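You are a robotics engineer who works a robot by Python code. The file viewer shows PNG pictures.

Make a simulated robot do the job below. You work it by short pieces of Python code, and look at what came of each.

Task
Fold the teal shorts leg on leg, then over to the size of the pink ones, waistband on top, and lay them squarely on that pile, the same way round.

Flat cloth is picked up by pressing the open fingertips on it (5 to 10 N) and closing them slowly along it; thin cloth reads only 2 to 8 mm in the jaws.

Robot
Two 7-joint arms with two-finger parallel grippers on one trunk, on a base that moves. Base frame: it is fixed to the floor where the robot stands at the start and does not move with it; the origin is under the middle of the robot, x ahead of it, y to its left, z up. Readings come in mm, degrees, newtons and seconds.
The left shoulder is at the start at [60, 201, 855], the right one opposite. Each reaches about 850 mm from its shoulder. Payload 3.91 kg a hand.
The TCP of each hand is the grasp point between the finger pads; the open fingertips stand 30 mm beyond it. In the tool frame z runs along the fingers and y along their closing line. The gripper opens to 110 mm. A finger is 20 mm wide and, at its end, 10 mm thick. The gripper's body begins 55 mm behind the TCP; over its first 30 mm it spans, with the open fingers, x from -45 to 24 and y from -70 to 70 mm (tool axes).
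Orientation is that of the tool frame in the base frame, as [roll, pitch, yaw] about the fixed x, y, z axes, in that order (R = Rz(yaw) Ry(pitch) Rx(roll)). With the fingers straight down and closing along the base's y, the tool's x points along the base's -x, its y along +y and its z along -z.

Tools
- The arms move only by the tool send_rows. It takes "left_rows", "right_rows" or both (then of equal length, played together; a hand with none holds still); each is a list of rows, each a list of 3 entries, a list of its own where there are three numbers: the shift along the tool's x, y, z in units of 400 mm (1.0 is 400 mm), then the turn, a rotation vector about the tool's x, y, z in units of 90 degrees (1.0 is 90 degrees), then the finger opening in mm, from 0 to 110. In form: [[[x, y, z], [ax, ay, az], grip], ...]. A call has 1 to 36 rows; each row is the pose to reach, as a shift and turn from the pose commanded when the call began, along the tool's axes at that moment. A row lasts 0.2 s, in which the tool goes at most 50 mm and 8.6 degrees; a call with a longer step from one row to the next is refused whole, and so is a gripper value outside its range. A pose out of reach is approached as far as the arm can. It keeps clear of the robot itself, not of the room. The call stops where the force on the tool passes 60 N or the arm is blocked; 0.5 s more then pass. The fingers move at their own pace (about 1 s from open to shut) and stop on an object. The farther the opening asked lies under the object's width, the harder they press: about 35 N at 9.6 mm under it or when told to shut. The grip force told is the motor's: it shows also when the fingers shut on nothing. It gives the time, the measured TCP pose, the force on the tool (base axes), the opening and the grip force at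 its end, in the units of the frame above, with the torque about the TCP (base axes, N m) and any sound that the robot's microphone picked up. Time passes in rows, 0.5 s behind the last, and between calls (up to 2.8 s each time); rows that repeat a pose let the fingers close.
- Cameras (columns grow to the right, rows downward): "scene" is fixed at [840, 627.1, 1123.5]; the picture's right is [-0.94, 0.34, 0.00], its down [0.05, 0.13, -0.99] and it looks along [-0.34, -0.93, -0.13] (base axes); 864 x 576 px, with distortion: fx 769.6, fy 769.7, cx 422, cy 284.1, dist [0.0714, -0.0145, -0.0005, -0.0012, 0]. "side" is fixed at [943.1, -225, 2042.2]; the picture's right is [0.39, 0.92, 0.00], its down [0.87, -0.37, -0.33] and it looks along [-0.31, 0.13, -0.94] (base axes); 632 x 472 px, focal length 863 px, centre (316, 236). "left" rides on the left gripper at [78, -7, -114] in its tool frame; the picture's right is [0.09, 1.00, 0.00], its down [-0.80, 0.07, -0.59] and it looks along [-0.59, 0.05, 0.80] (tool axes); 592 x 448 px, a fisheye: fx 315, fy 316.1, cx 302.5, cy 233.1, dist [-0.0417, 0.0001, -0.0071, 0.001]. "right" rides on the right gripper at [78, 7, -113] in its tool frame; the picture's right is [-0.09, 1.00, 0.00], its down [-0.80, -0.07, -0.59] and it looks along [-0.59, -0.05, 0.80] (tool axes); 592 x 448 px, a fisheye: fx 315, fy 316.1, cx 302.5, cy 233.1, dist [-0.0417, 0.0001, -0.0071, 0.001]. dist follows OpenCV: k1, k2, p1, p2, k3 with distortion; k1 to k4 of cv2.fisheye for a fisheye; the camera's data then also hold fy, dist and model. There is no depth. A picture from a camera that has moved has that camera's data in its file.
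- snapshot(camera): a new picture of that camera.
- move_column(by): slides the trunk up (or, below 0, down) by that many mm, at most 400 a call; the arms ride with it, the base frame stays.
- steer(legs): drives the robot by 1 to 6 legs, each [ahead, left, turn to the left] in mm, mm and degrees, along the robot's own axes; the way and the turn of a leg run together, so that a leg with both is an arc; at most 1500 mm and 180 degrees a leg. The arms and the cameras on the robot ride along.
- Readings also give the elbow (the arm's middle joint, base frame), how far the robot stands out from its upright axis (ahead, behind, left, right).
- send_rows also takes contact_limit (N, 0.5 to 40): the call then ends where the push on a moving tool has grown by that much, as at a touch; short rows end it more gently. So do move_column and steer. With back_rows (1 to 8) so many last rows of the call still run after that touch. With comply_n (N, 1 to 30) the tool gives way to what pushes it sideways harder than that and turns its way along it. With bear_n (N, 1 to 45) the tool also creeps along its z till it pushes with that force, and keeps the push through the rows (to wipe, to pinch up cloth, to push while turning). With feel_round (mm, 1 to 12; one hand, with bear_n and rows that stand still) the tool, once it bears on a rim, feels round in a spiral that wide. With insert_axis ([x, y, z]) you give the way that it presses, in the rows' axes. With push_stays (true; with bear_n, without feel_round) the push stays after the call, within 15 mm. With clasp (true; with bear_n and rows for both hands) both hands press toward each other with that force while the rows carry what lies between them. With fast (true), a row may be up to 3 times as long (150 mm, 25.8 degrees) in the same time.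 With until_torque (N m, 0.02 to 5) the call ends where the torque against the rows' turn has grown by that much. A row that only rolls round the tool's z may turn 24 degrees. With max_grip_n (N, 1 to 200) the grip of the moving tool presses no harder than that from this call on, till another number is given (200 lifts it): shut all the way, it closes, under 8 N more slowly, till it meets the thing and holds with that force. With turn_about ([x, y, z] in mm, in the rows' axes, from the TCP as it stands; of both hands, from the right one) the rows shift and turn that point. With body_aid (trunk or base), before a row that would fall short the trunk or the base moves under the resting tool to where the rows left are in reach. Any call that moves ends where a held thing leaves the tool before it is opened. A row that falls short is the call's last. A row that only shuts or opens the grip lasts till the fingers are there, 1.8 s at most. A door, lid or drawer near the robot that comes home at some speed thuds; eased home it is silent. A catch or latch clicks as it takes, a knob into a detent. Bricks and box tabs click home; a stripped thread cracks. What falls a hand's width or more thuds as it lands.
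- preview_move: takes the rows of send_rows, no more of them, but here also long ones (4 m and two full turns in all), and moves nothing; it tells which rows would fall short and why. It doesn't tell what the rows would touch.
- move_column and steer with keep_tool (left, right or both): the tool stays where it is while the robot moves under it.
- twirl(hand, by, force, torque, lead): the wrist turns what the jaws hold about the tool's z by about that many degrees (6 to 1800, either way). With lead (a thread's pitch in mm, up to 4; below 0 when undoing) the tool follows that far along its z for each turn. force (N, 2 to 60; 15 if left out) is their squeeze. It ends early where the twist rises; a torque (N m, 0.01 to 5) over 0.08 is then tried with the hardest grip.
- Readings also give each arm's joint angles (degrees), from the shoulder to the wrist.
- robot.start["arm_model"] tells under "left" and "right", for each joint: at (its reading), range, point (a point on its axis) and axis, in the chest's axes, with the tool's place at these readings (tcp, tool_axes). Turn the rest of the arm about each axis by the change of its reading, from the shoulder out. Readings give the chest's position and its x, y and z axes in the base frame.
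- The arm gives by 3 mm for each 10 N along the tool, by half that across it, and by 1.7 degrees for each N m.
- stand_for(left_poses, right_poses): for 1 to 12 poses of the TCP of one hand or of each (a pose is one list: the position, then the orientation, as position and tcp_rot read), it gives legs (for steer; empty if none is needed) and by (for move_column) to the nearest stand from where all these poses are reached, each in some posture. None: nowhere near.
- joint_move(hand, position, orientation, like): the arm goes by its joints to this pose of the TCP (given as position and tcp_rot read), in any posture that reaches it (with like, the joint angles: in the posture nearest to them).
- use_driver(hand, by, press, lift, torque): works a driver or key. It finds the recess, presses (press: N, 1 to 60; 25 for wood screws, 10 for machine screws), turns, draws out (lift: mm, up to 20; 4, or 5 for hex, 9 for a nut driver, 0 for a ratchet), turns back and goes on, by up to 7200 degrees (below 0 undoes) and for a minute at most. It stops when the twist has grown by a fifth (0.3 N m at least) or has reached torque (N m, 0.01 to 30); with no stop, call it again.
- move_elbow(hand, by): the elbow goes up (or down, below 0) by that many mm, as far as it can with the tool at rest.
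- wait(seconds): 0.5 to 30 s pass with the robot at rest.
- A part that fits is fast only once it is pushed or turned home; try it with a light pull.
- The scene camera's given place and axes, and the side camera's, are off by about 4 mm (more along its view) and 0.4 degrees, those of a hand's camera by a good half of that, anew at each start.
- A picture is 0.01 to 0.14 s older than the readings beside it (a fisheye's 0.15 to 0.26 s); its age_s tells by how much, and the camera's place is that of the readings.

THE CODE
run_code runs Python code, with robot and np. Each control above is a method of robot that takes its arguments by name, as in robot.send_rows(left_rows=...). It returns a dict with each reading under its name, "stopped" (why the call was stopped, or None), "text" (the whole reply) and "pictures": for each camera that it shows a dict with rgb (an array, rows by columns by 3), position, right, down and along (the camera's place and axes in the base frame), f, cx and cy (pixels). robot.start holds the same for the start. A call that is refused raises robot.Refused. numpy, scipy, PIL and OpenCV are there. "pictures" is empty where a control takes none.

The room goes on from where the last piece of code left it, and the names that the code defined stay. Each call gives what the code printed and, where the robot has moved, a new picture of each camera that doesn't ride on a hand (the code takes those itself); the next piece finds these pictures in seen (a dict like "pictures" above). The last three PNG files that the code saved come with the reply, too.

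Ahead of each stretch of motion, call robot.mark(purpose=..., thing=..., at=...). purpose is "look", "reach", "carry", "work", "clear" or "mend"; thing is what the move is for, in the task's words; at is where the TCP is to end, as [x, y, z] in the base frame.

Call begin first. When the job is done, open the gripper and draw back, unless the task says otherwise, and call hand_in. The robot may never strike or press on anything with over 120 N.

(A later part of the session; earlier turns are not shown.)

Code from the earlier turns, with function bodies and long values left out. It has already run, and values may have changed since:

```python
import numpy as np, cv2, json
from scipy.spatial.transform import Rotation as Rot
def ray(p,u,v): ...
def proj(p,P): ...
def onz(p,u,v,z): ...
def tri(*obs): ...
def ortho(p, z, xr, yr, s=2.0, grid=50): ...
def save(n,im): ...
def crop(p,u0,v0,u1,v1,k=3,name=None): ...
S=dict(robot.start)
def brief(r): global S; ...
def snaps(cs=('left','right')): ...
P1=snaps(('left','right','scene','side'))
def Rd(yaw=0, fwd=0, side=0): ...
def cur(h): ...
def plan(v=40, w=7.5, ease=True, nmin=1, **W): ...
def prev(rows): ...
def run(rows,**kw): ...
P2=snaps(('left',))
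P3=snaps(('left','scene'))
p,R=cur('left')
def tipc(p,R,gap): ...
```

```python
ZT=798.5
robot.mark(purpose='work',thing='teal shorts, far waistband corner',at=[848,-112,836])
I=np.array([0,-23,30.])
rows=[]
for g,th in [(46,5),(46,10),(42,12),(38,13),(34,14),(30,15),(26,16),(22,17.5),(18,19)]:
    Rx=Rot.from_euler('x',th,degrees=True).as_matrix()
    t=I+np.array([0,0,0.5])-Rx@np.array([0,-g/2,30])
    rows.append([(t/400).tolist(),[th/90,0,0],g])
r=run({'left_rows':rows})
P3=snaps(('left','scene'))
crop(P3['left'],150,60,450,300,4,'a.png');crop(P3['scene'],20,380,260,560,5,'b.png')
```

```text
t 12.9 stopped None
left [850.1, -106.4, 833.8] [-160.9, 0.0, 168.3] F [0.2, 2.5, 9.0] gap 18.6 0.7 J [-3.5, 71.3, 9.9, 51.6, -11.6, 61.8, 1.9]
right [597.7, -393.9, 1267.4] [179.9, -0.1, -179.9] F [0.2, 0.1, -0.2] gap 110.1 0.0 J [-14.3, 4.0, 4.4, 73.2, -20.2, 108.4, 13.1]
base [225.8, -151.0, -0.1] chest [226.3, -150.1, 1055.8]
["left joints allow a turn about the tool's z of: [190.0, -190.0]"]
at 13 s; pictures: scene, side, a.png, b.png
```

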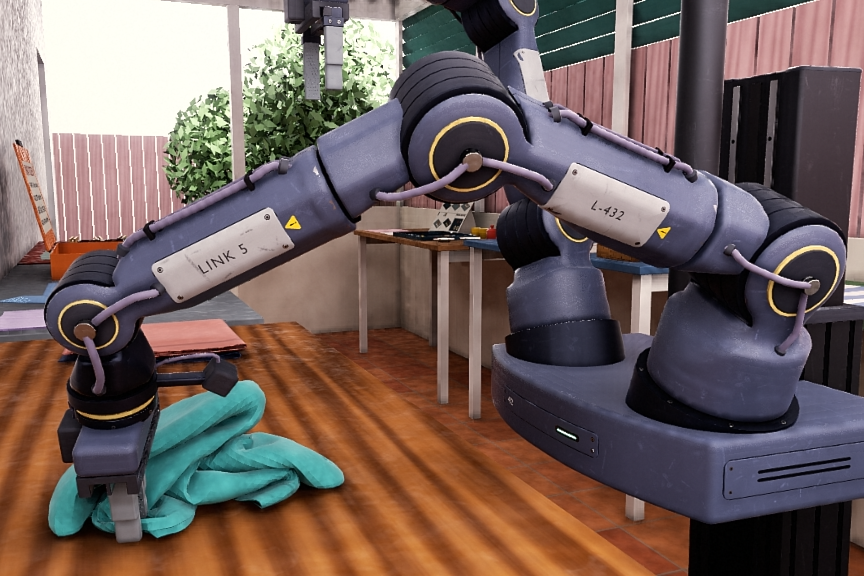

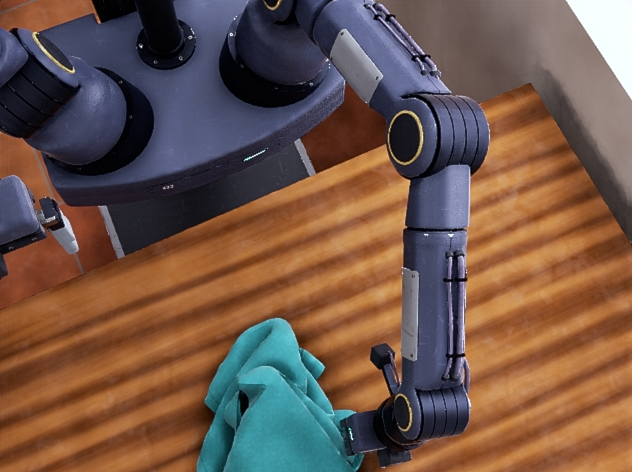

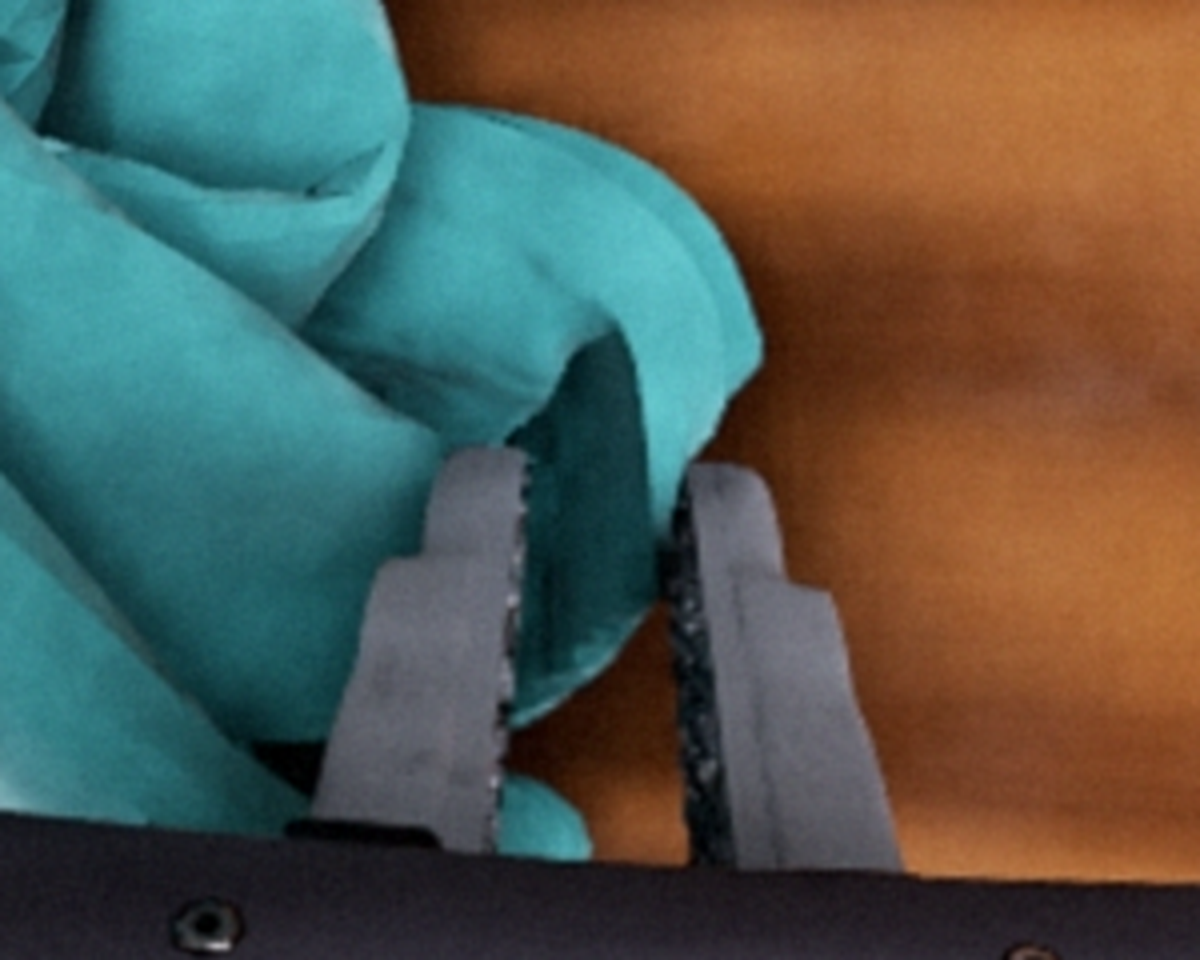

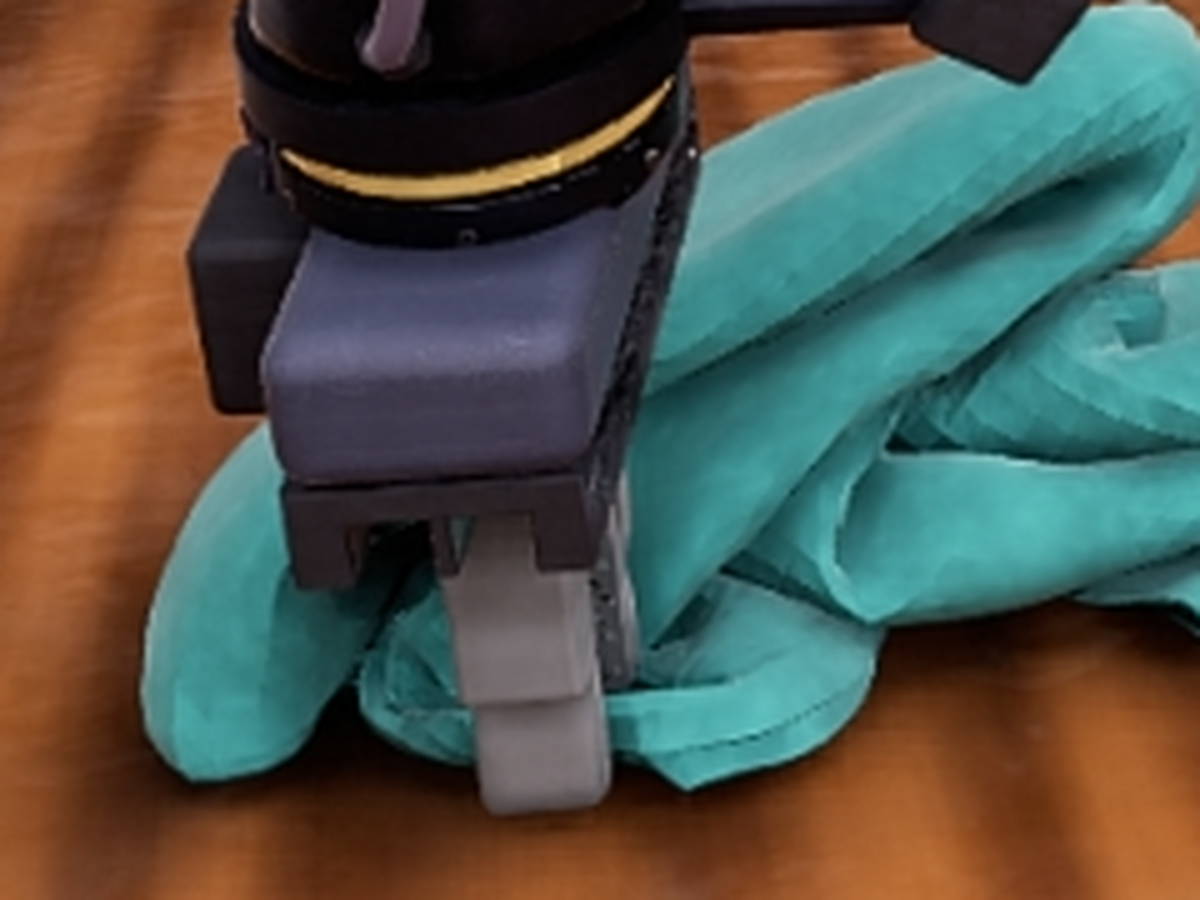

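```python
r=run({'left_rows':[[[0,-2/400,0.5/400],[0,0,0],13],[[0,-4/400,1/400],[0,0,0],0],[[0,-4/400,1/400],[0,0,0],0]]})
P3=snaps(('left','scene'))
crop(P3['left'],150,60,450,300,4,'a.png');crop(P3['scene'],20,380,260,560,5,'b.png')
```

```text
t 14.5 stopped None
left [849.2, -112.8, 835.6] [-160.8, 0.1, 168.3] F [0.9, 0.1, 9.9] gap 5.4 23.3 J [-4.0, 71.3, 9.9, 51.7, -11.5, 61.6, 2.4]
right [597.6, -394.4, 1267.3] [179.9, -0.1, -179.9] F [-0.5, 0.0, -0.1] gap 110.1 0.1 J [-14.3, 4.0, 4.4, 73.2, -20.2, 108.4, 13.1]
base [225.9, -151.1, -0.1] chest [226.3, -150.4, 1055.8]
["left joints allow a turn about the tool's z of: [190.0, -190.0]"]
at 15 s; pictures: scene, side, a.png, b.png
```

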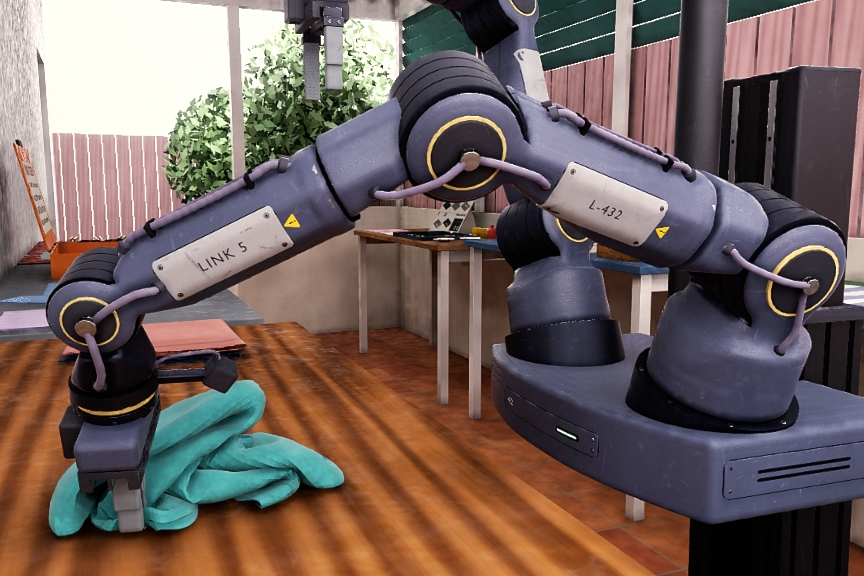

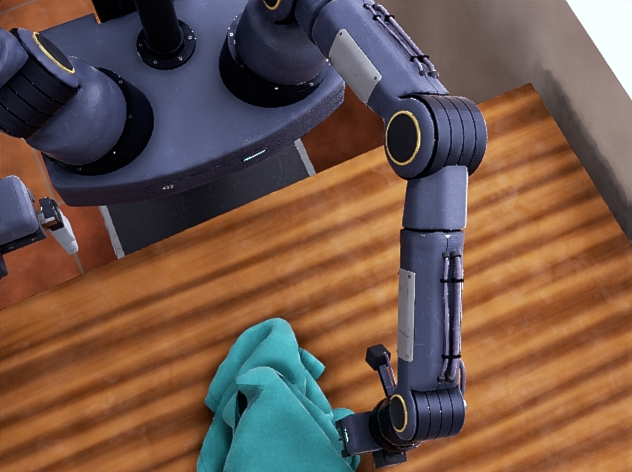

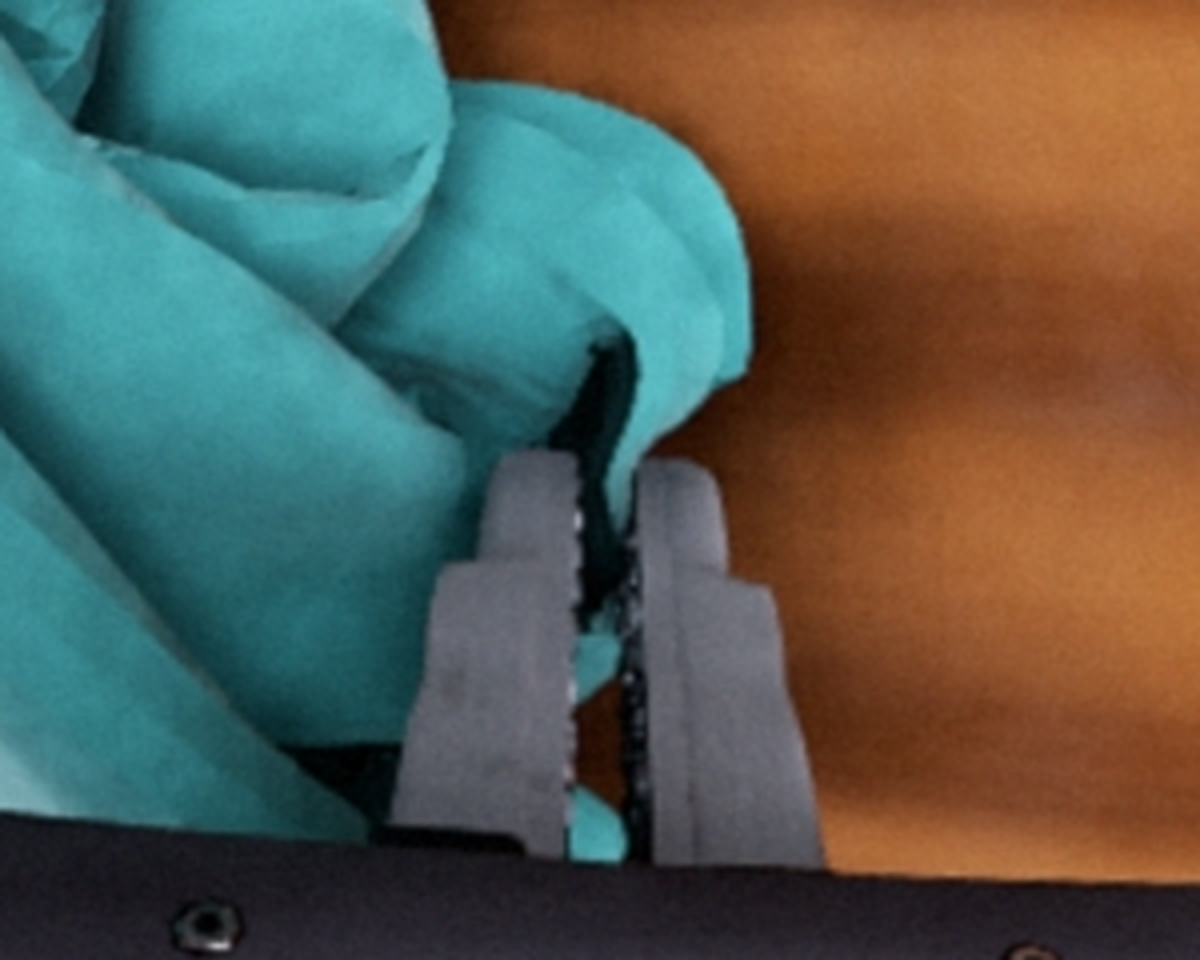

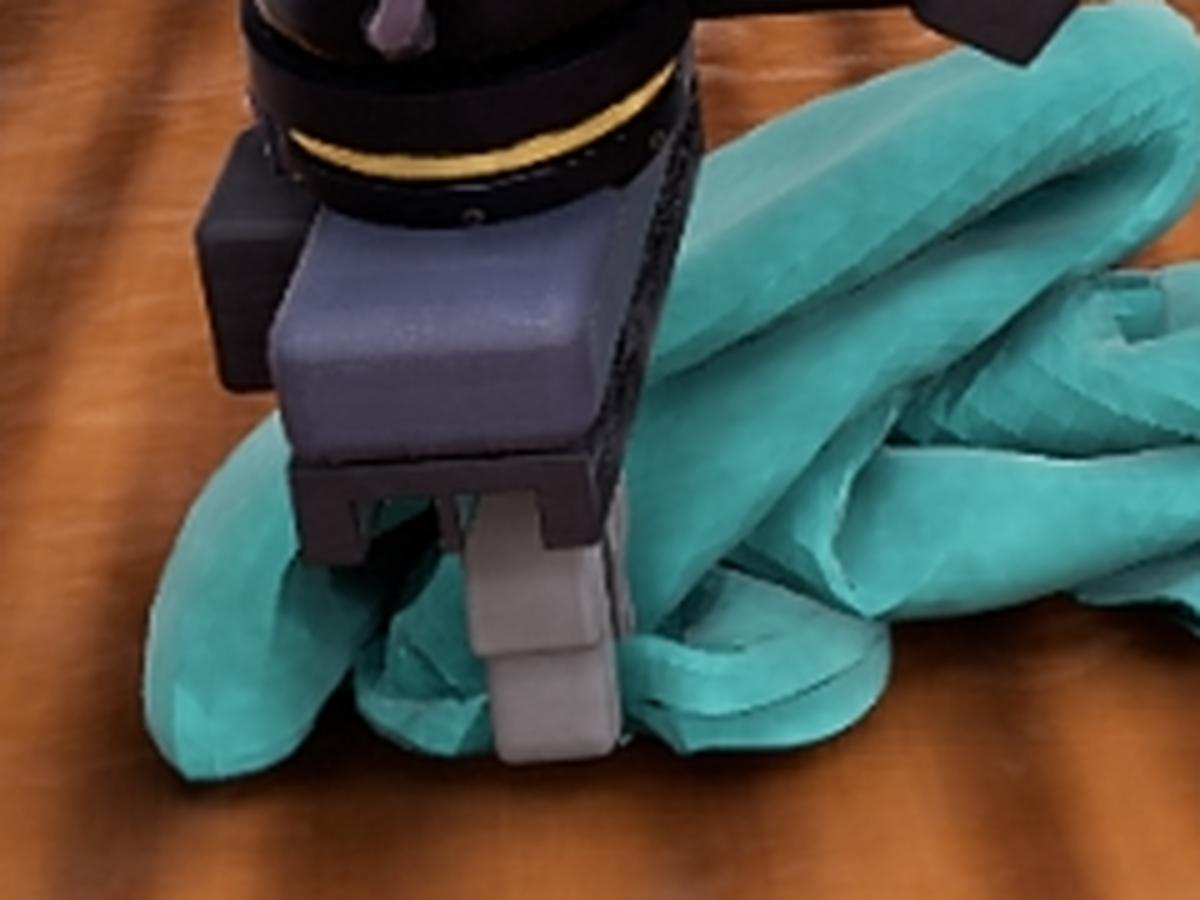

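```python
robot.mark(purpose='work',thing='teal shorts, draw the waistband out',at=[885,-10,915])
r=run(plan(v=22,left=[([855,-95,870],None,0),([885,-10,915],Rd(-6,10,-12),0)]))
P4=snaps(('left','right','scene','side'))
crop(P4['left'],0,0,592,448,2,'a.png');crop(P4['scene'],0,340,400,576,3,'b.png');crop(P4['right'],300,60,520,260,5,'c.png')
```

```text
t 16.7 stopped None
left [884.5, -10.3, 910.1] [-169.5, 10.8, 174.7] F [-0.2, -0.7, -0.9] gap 5.1 21.7 J [-1.7, 57.6, 4.6, 58.8, -15.6, 55.4, 3.7]
right [598.1, -394.2, 1267.3] [179.9, -0.1, -179.9] F [0.0, 0.0, 0.0] gap 110.1 0.0 J [-14.3, 4.0, 4.4, 73.2, -20.2, 108.4, 13.1]
base [225.8, -151.1, -0.1] chest [226.7, -150.3, 1055.7]
["left joints allow a turn about the tool's z of: [190.0, -190.0]"]
at 17 s; pictures: scene, side, a.png, b.png, c.png
```

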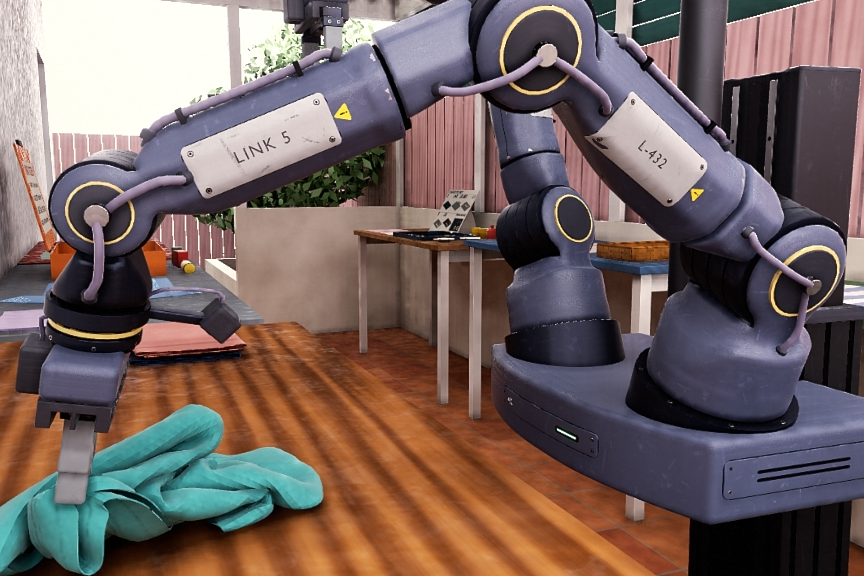

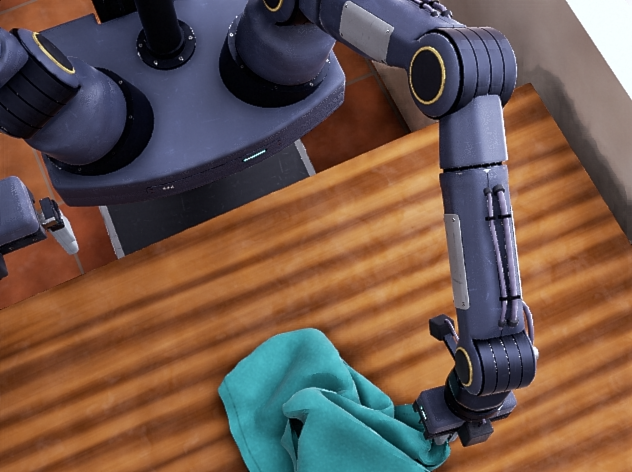

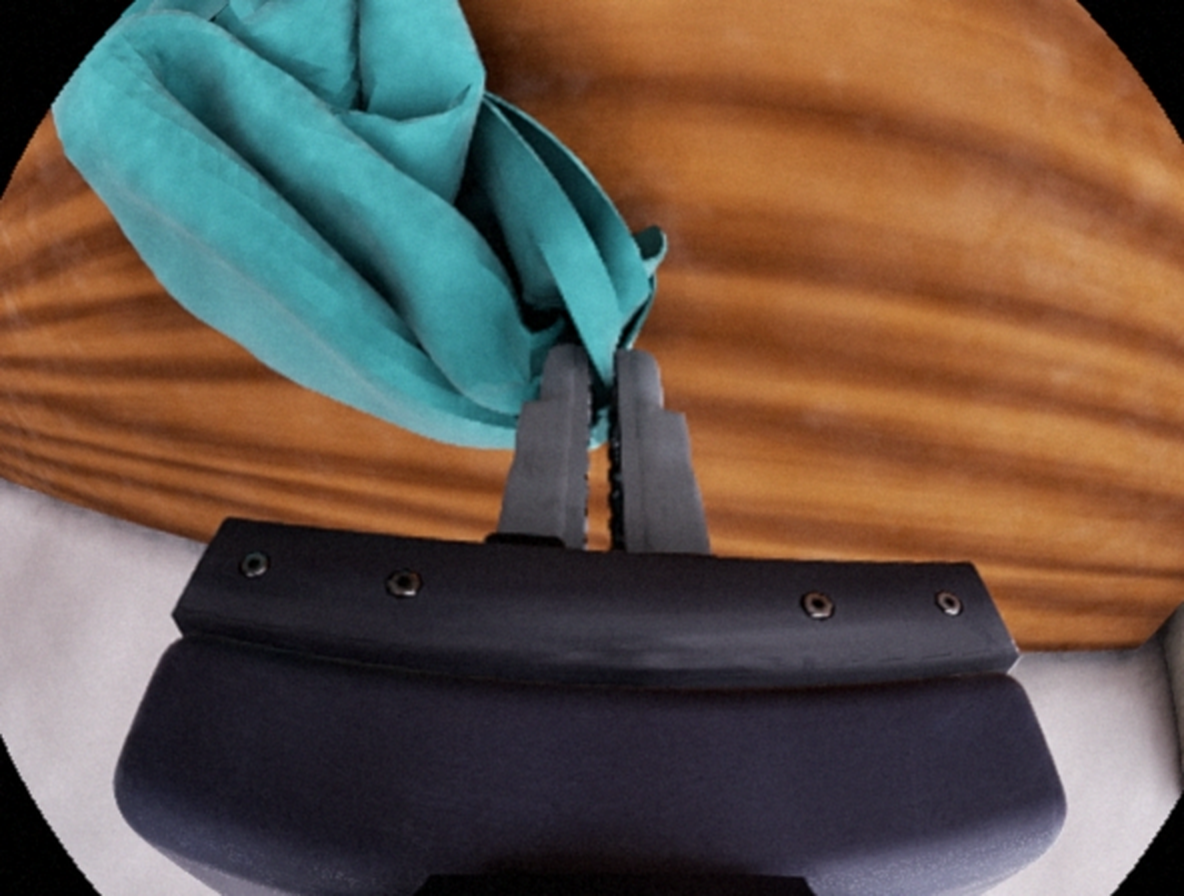

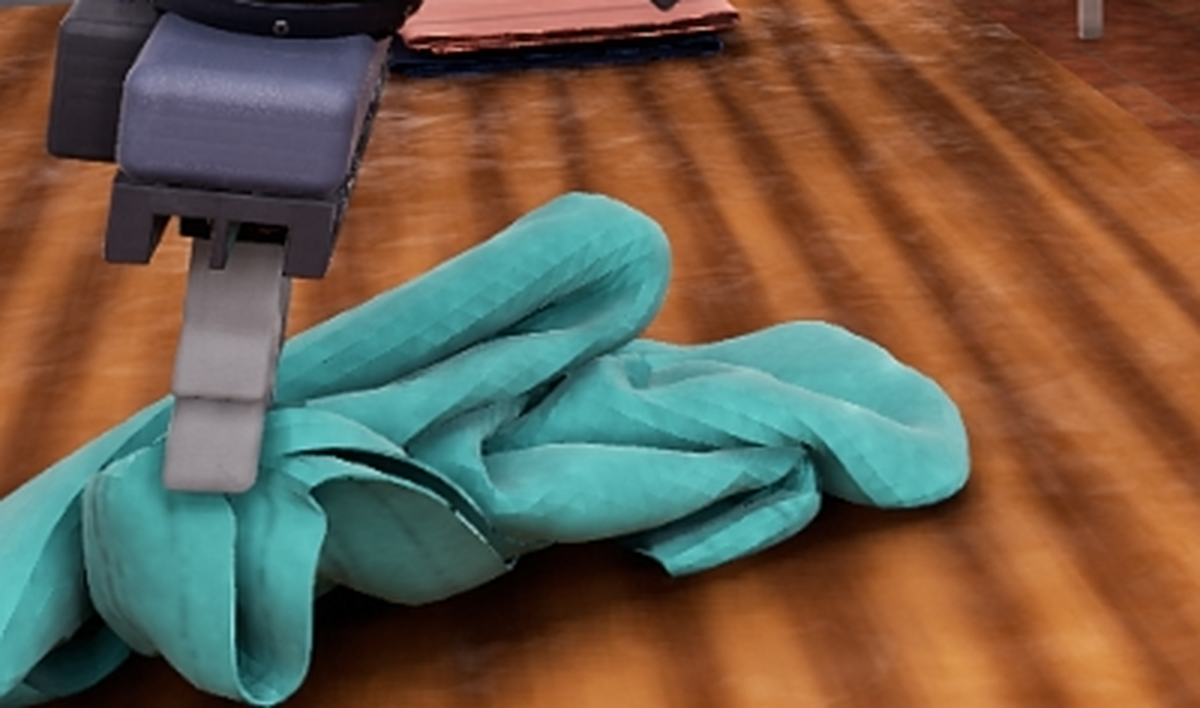

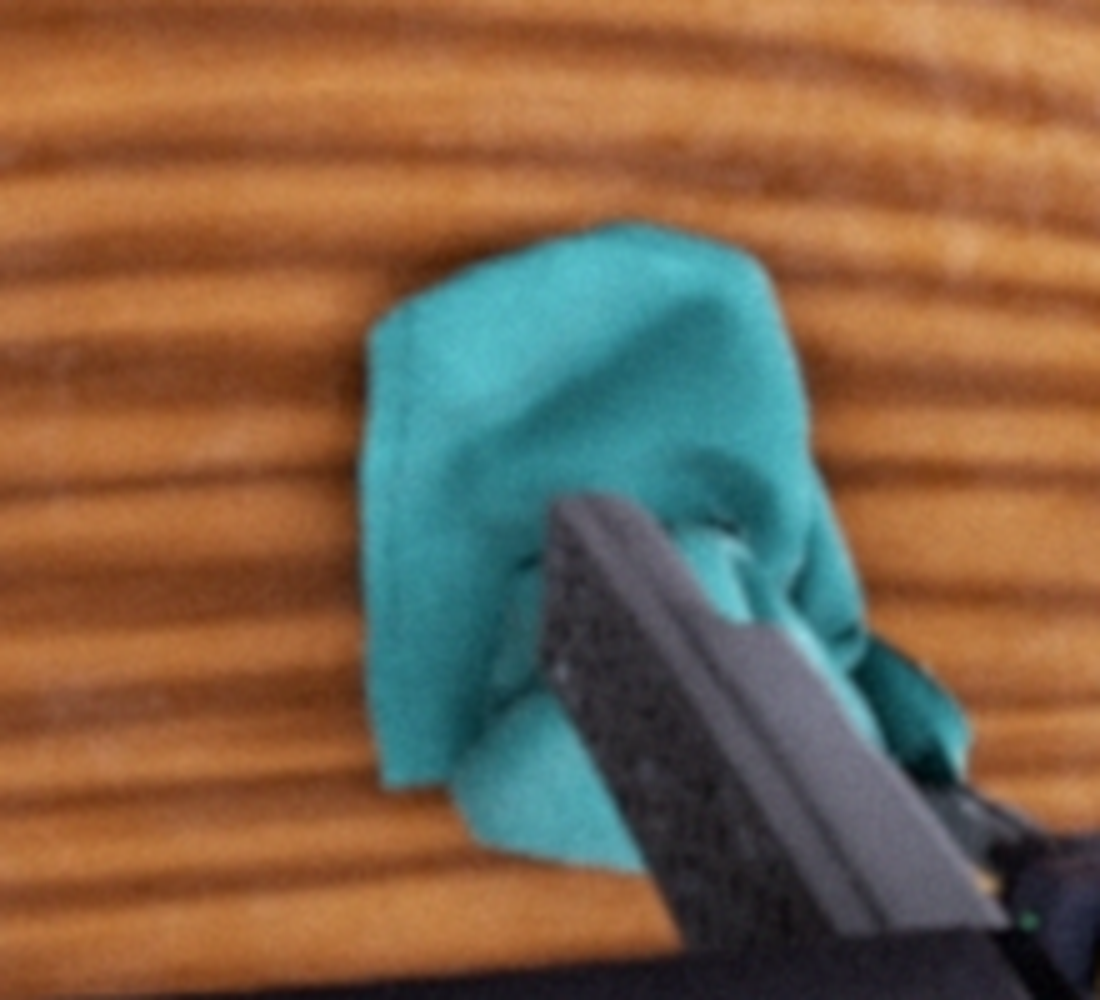

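```python
def Rdir(az,el,roll=0):
    # fingers point along azimuth az, el degrees below level; roll about the fingers (0: closing line level, camera below)
    return Rot.from_euler('z',az,degrees=True).as_matrix()@Rd(0,90-el)@Rot.from_euler('z',roll,degrees=True).as_matrix()
robot.mark(purpose='work',thing='teal shorts, lift to hang them out',at=[770,-90,1410])
r=robot.move_column(by=80); brief(r)
rows=plan(v=32,left=[([835,-70,1150],Rd(-8,25,-5),0),([770,-90,1410],Rdir(-12,30),0)],
          right=[([575,-385,1230],Rdir(15,60),90),([560,-350,1110],Rdir(40,25),70)])
prev(rows)
```

```text
t 18.3 stopped None
left [883.9, -10.8, 989.9] [-169.5, 10.8, 174.6] F [-0.1, -0.4, -1.0] gap 5.1 21.2 J [-0.7, 57.7, 6.7, 59.1, -17.8, 55.5, 4.9]
right [598.3, -394.5, 1346.9] [179.9, -0.2, -179.9] F [-0.4, 0.0, 0.1] gap 110.1 0.0 J [-14.7, 4.0, 3.8, 73.3, -20.2, 108.3, 13.0]
base [225.8, -151.0, -0.1] chest [226.8, -150.3, 1136.2]
16 rows: every row is in reach
at 18 s; pictures: scene, side
```

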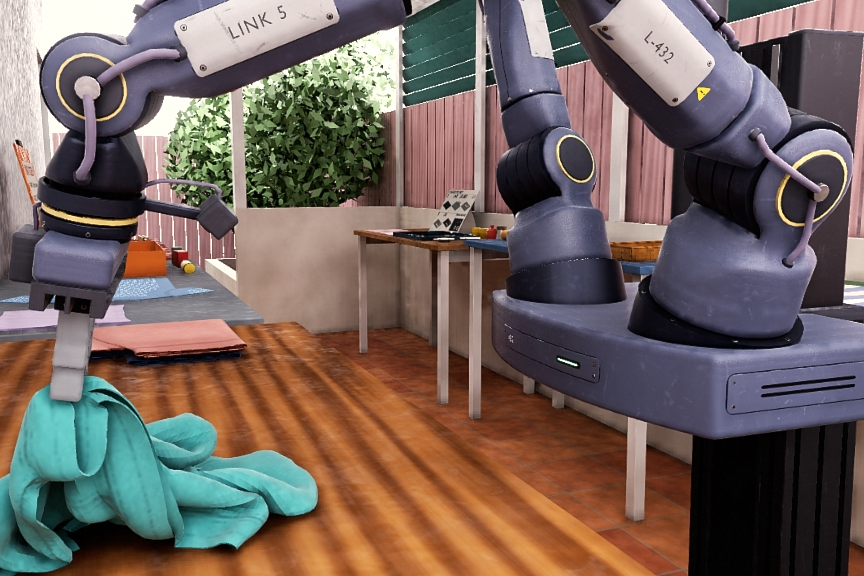

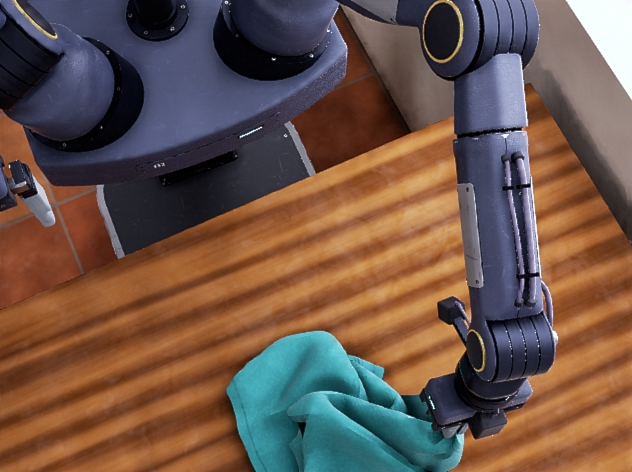

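```python
P5=snaps(('left','right','scene','side'))
crop(P5['left'],50,0,400,260,4,'a.png');crop(P5['scene'],0,360,340,576,4,'b.png');crop(P5['side'],215,320,480,472,5,'c.png')
```

```text
at 19 s; pictures: a.png, b.png, c.png
```

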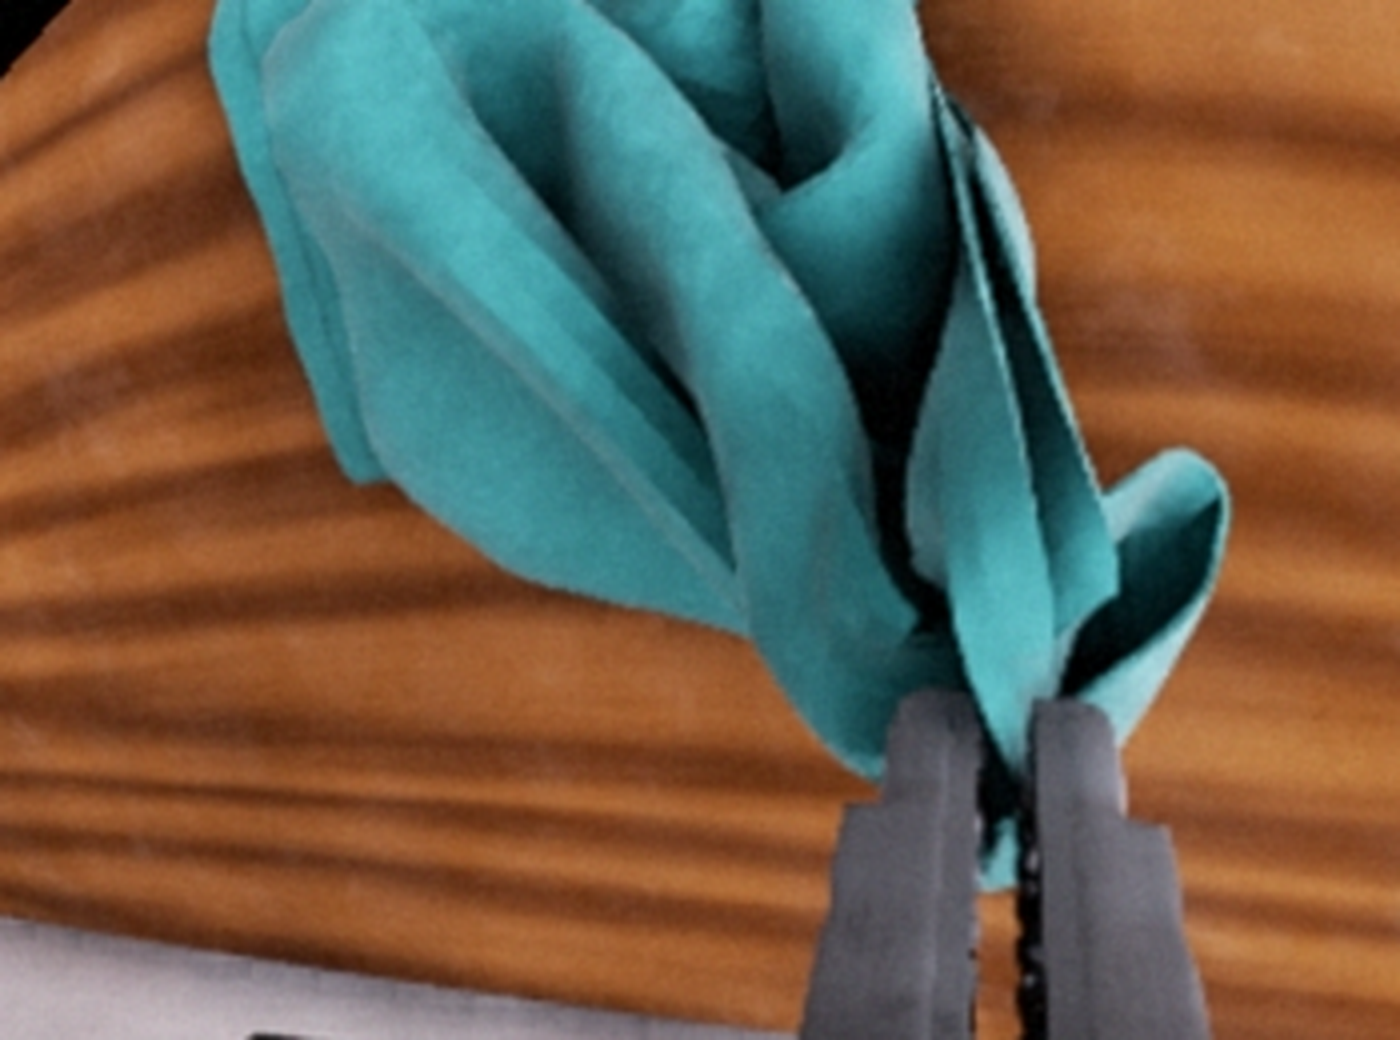

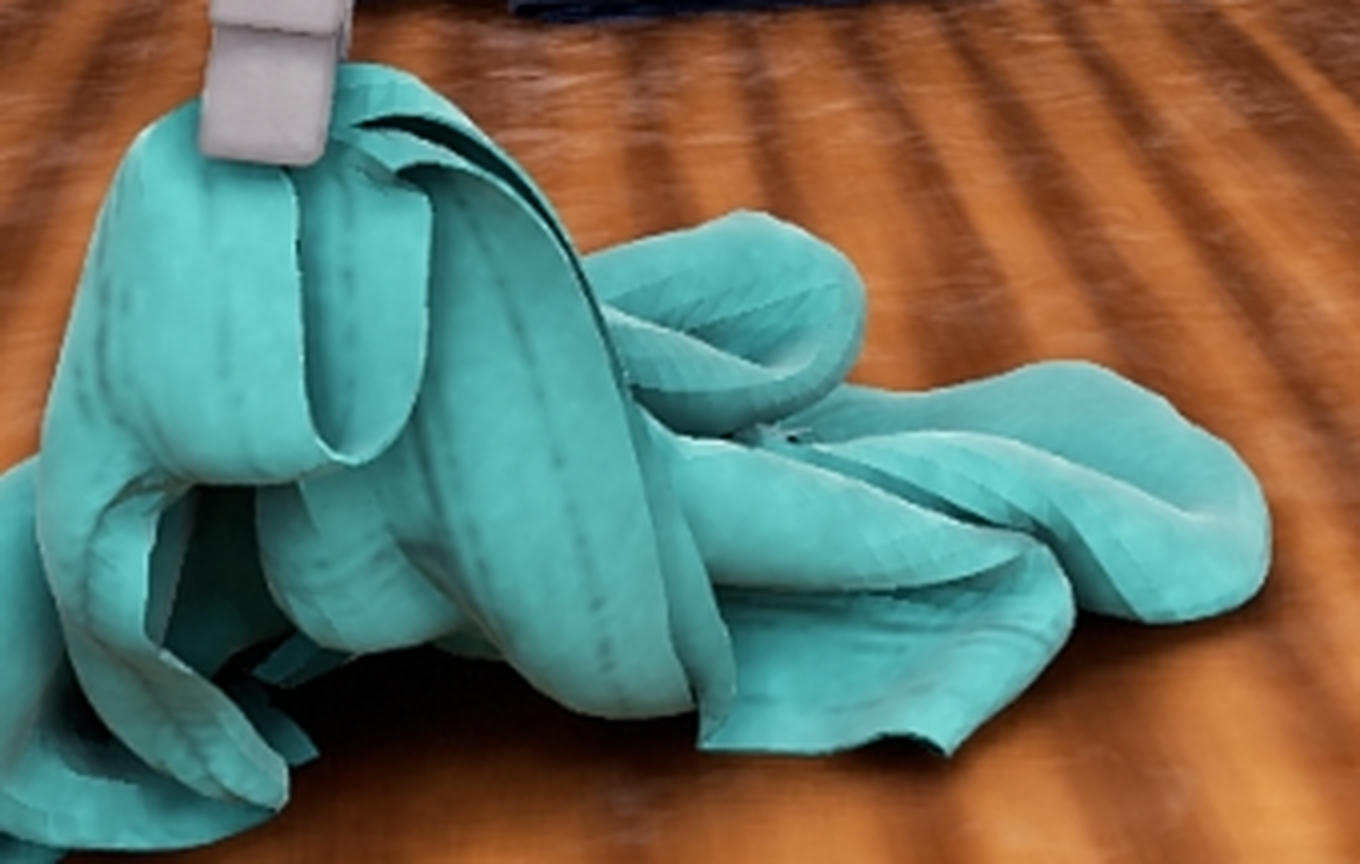

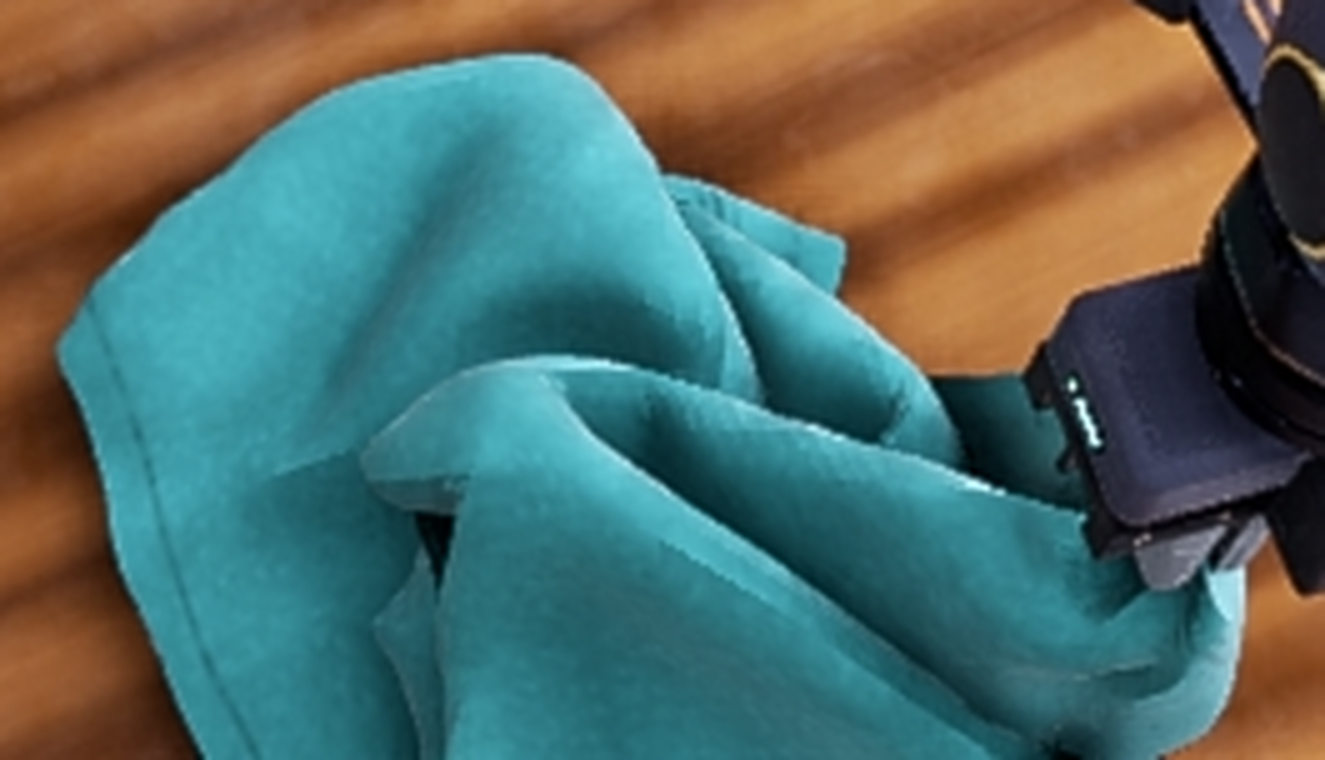

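```python
r=run(rows)
P6=snaps(('left','right','scene','side'))
crop(P6['right'],0,0,592,448,2,'a.png');crop(P6['scene'],60,0,400,560,2,'b.png');crop(P6['left'],0,0,592,448,2,'c.png')
```

```text
t 22.2 stopped None
left [769.4, -87.5, 1411.3] [-179.4, 60.3, 168.8] F [-0.3, -0.1, -2.4] gap 4.8 20.6 J [-36.8, 12.0, -1.0, 80.1, -44.8, 45.0, 33.3]
right [559.5, -349.5, 1110.1] [179.9, 65.0, -140.1] F [0.0, 0.2, 0.3] gap 69.8 0.0 J [-58.6, -43.3, -68.9, 147.0, -14.0, 10.0, -55.3]
base [225.8, -151.0, -0.1] chest [226.1, -150.5, 1136.1]
["left joints allow a turn about the tool's z of: [210.0, -140.0]", "right joints allow a turn about the tool's z of: [310.0, -180.0]"]
at 23 s; pictures: scene, side, a.png, b.png, c.png
```

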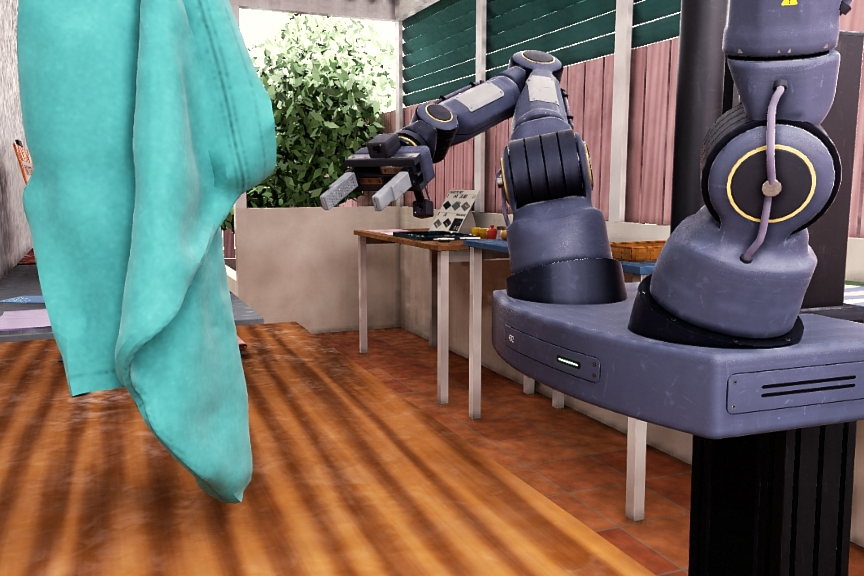

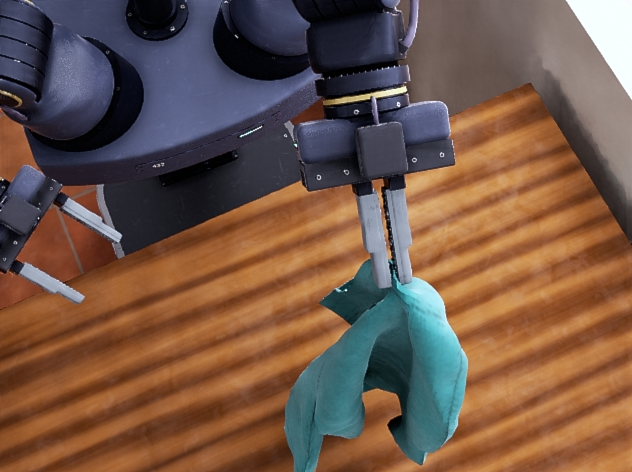

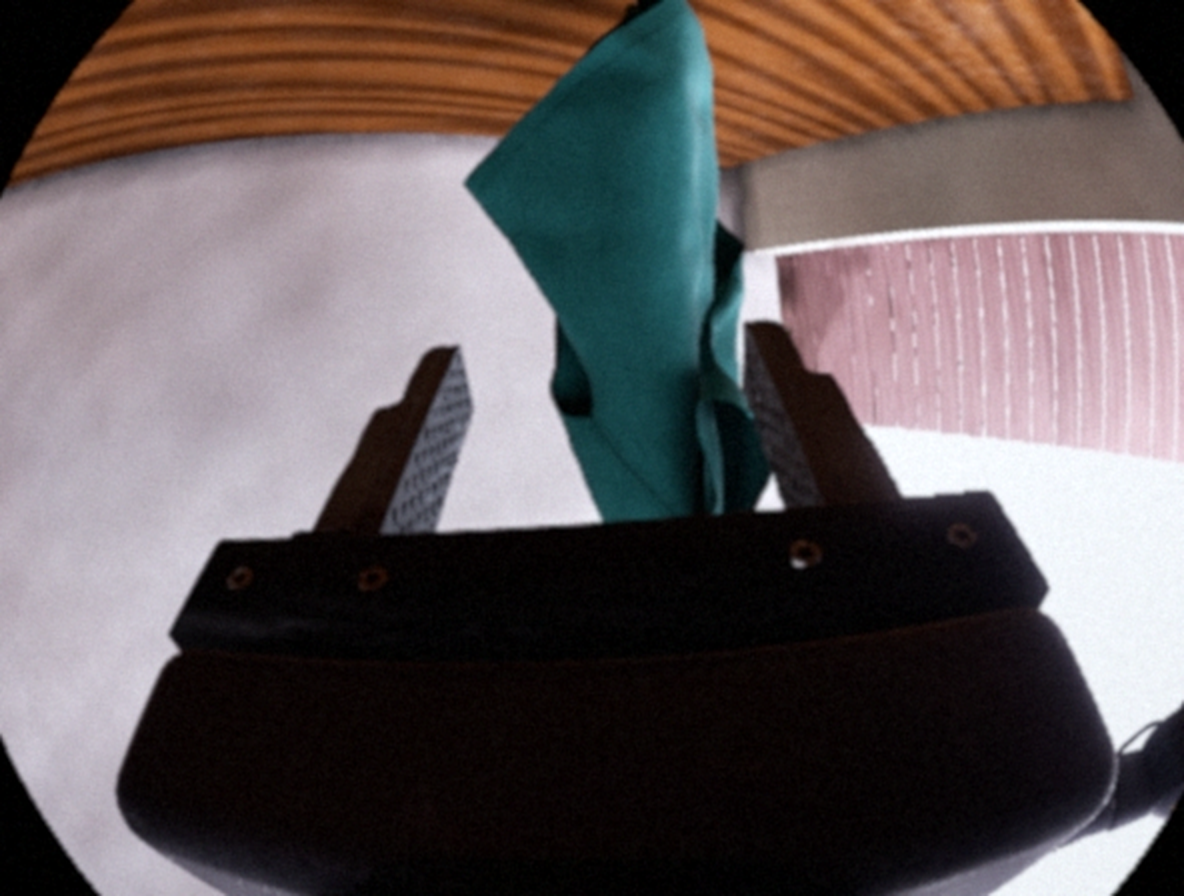

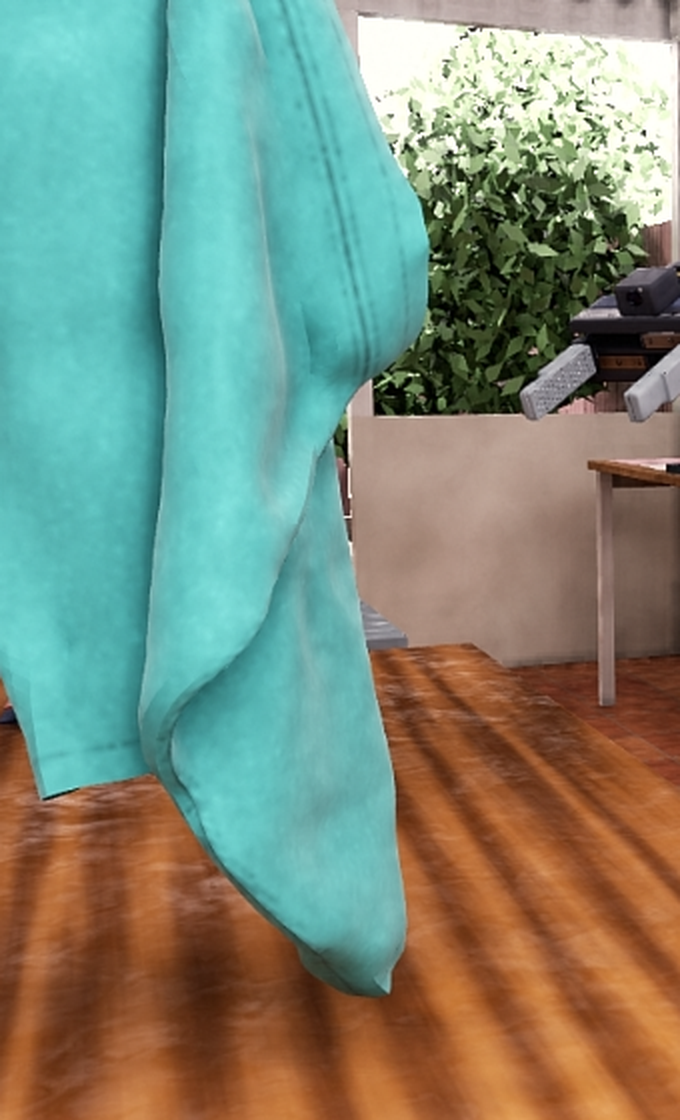

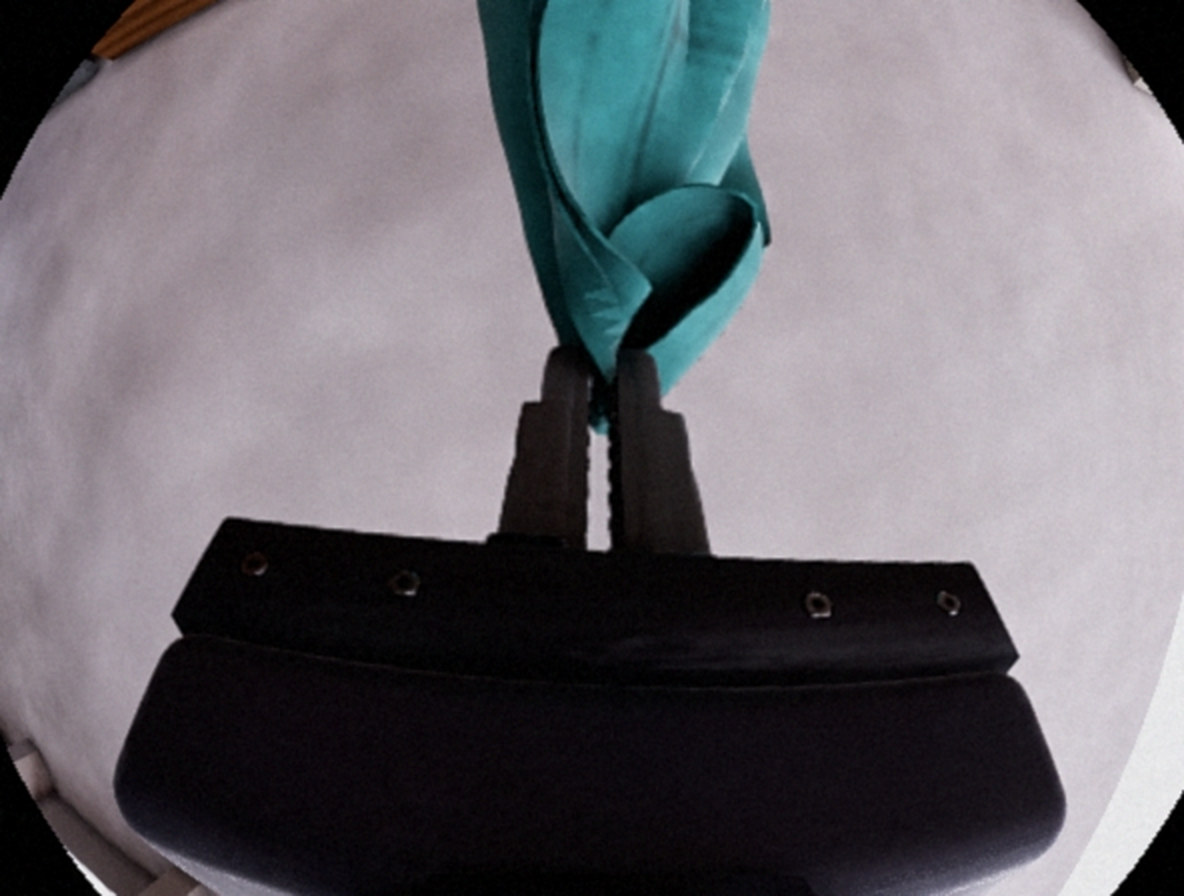

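```python
P6=snaps(('left','right','scene','side'))
def gam(im,g=0.55): return (255*(im/255.)**g).astype(np.uint8)
save('a.png',gam(crop(P6['right'],210,0,420,280,5))[::-1,::-1].copy())
crop(P6['side'],275,240,485,472,5,'b.png')
crop(P6['scene'],150,0,310,260,5,'c.png')
for z in (1050,1100,1150,1200): 
    X=onz(P6['side'],320,303,z);print(z,X.round(),proj(P6['scene'],X).round(),proj(P6['right'],X).round())
```

```text
1050 [ 701. -116. 1050.] [293. 256.] [377. 137.]
1100 [ 714. -122. 1100.] [278. 205.] [370. 176.]
1150 [ 726. -127. 1150.] [263. 152.] [362. 215.]
1200 [ 738. -133. 1200.] [247.  98.] [354. 251.]
at 26 s; pictures: a.png, b.png, c.png
```

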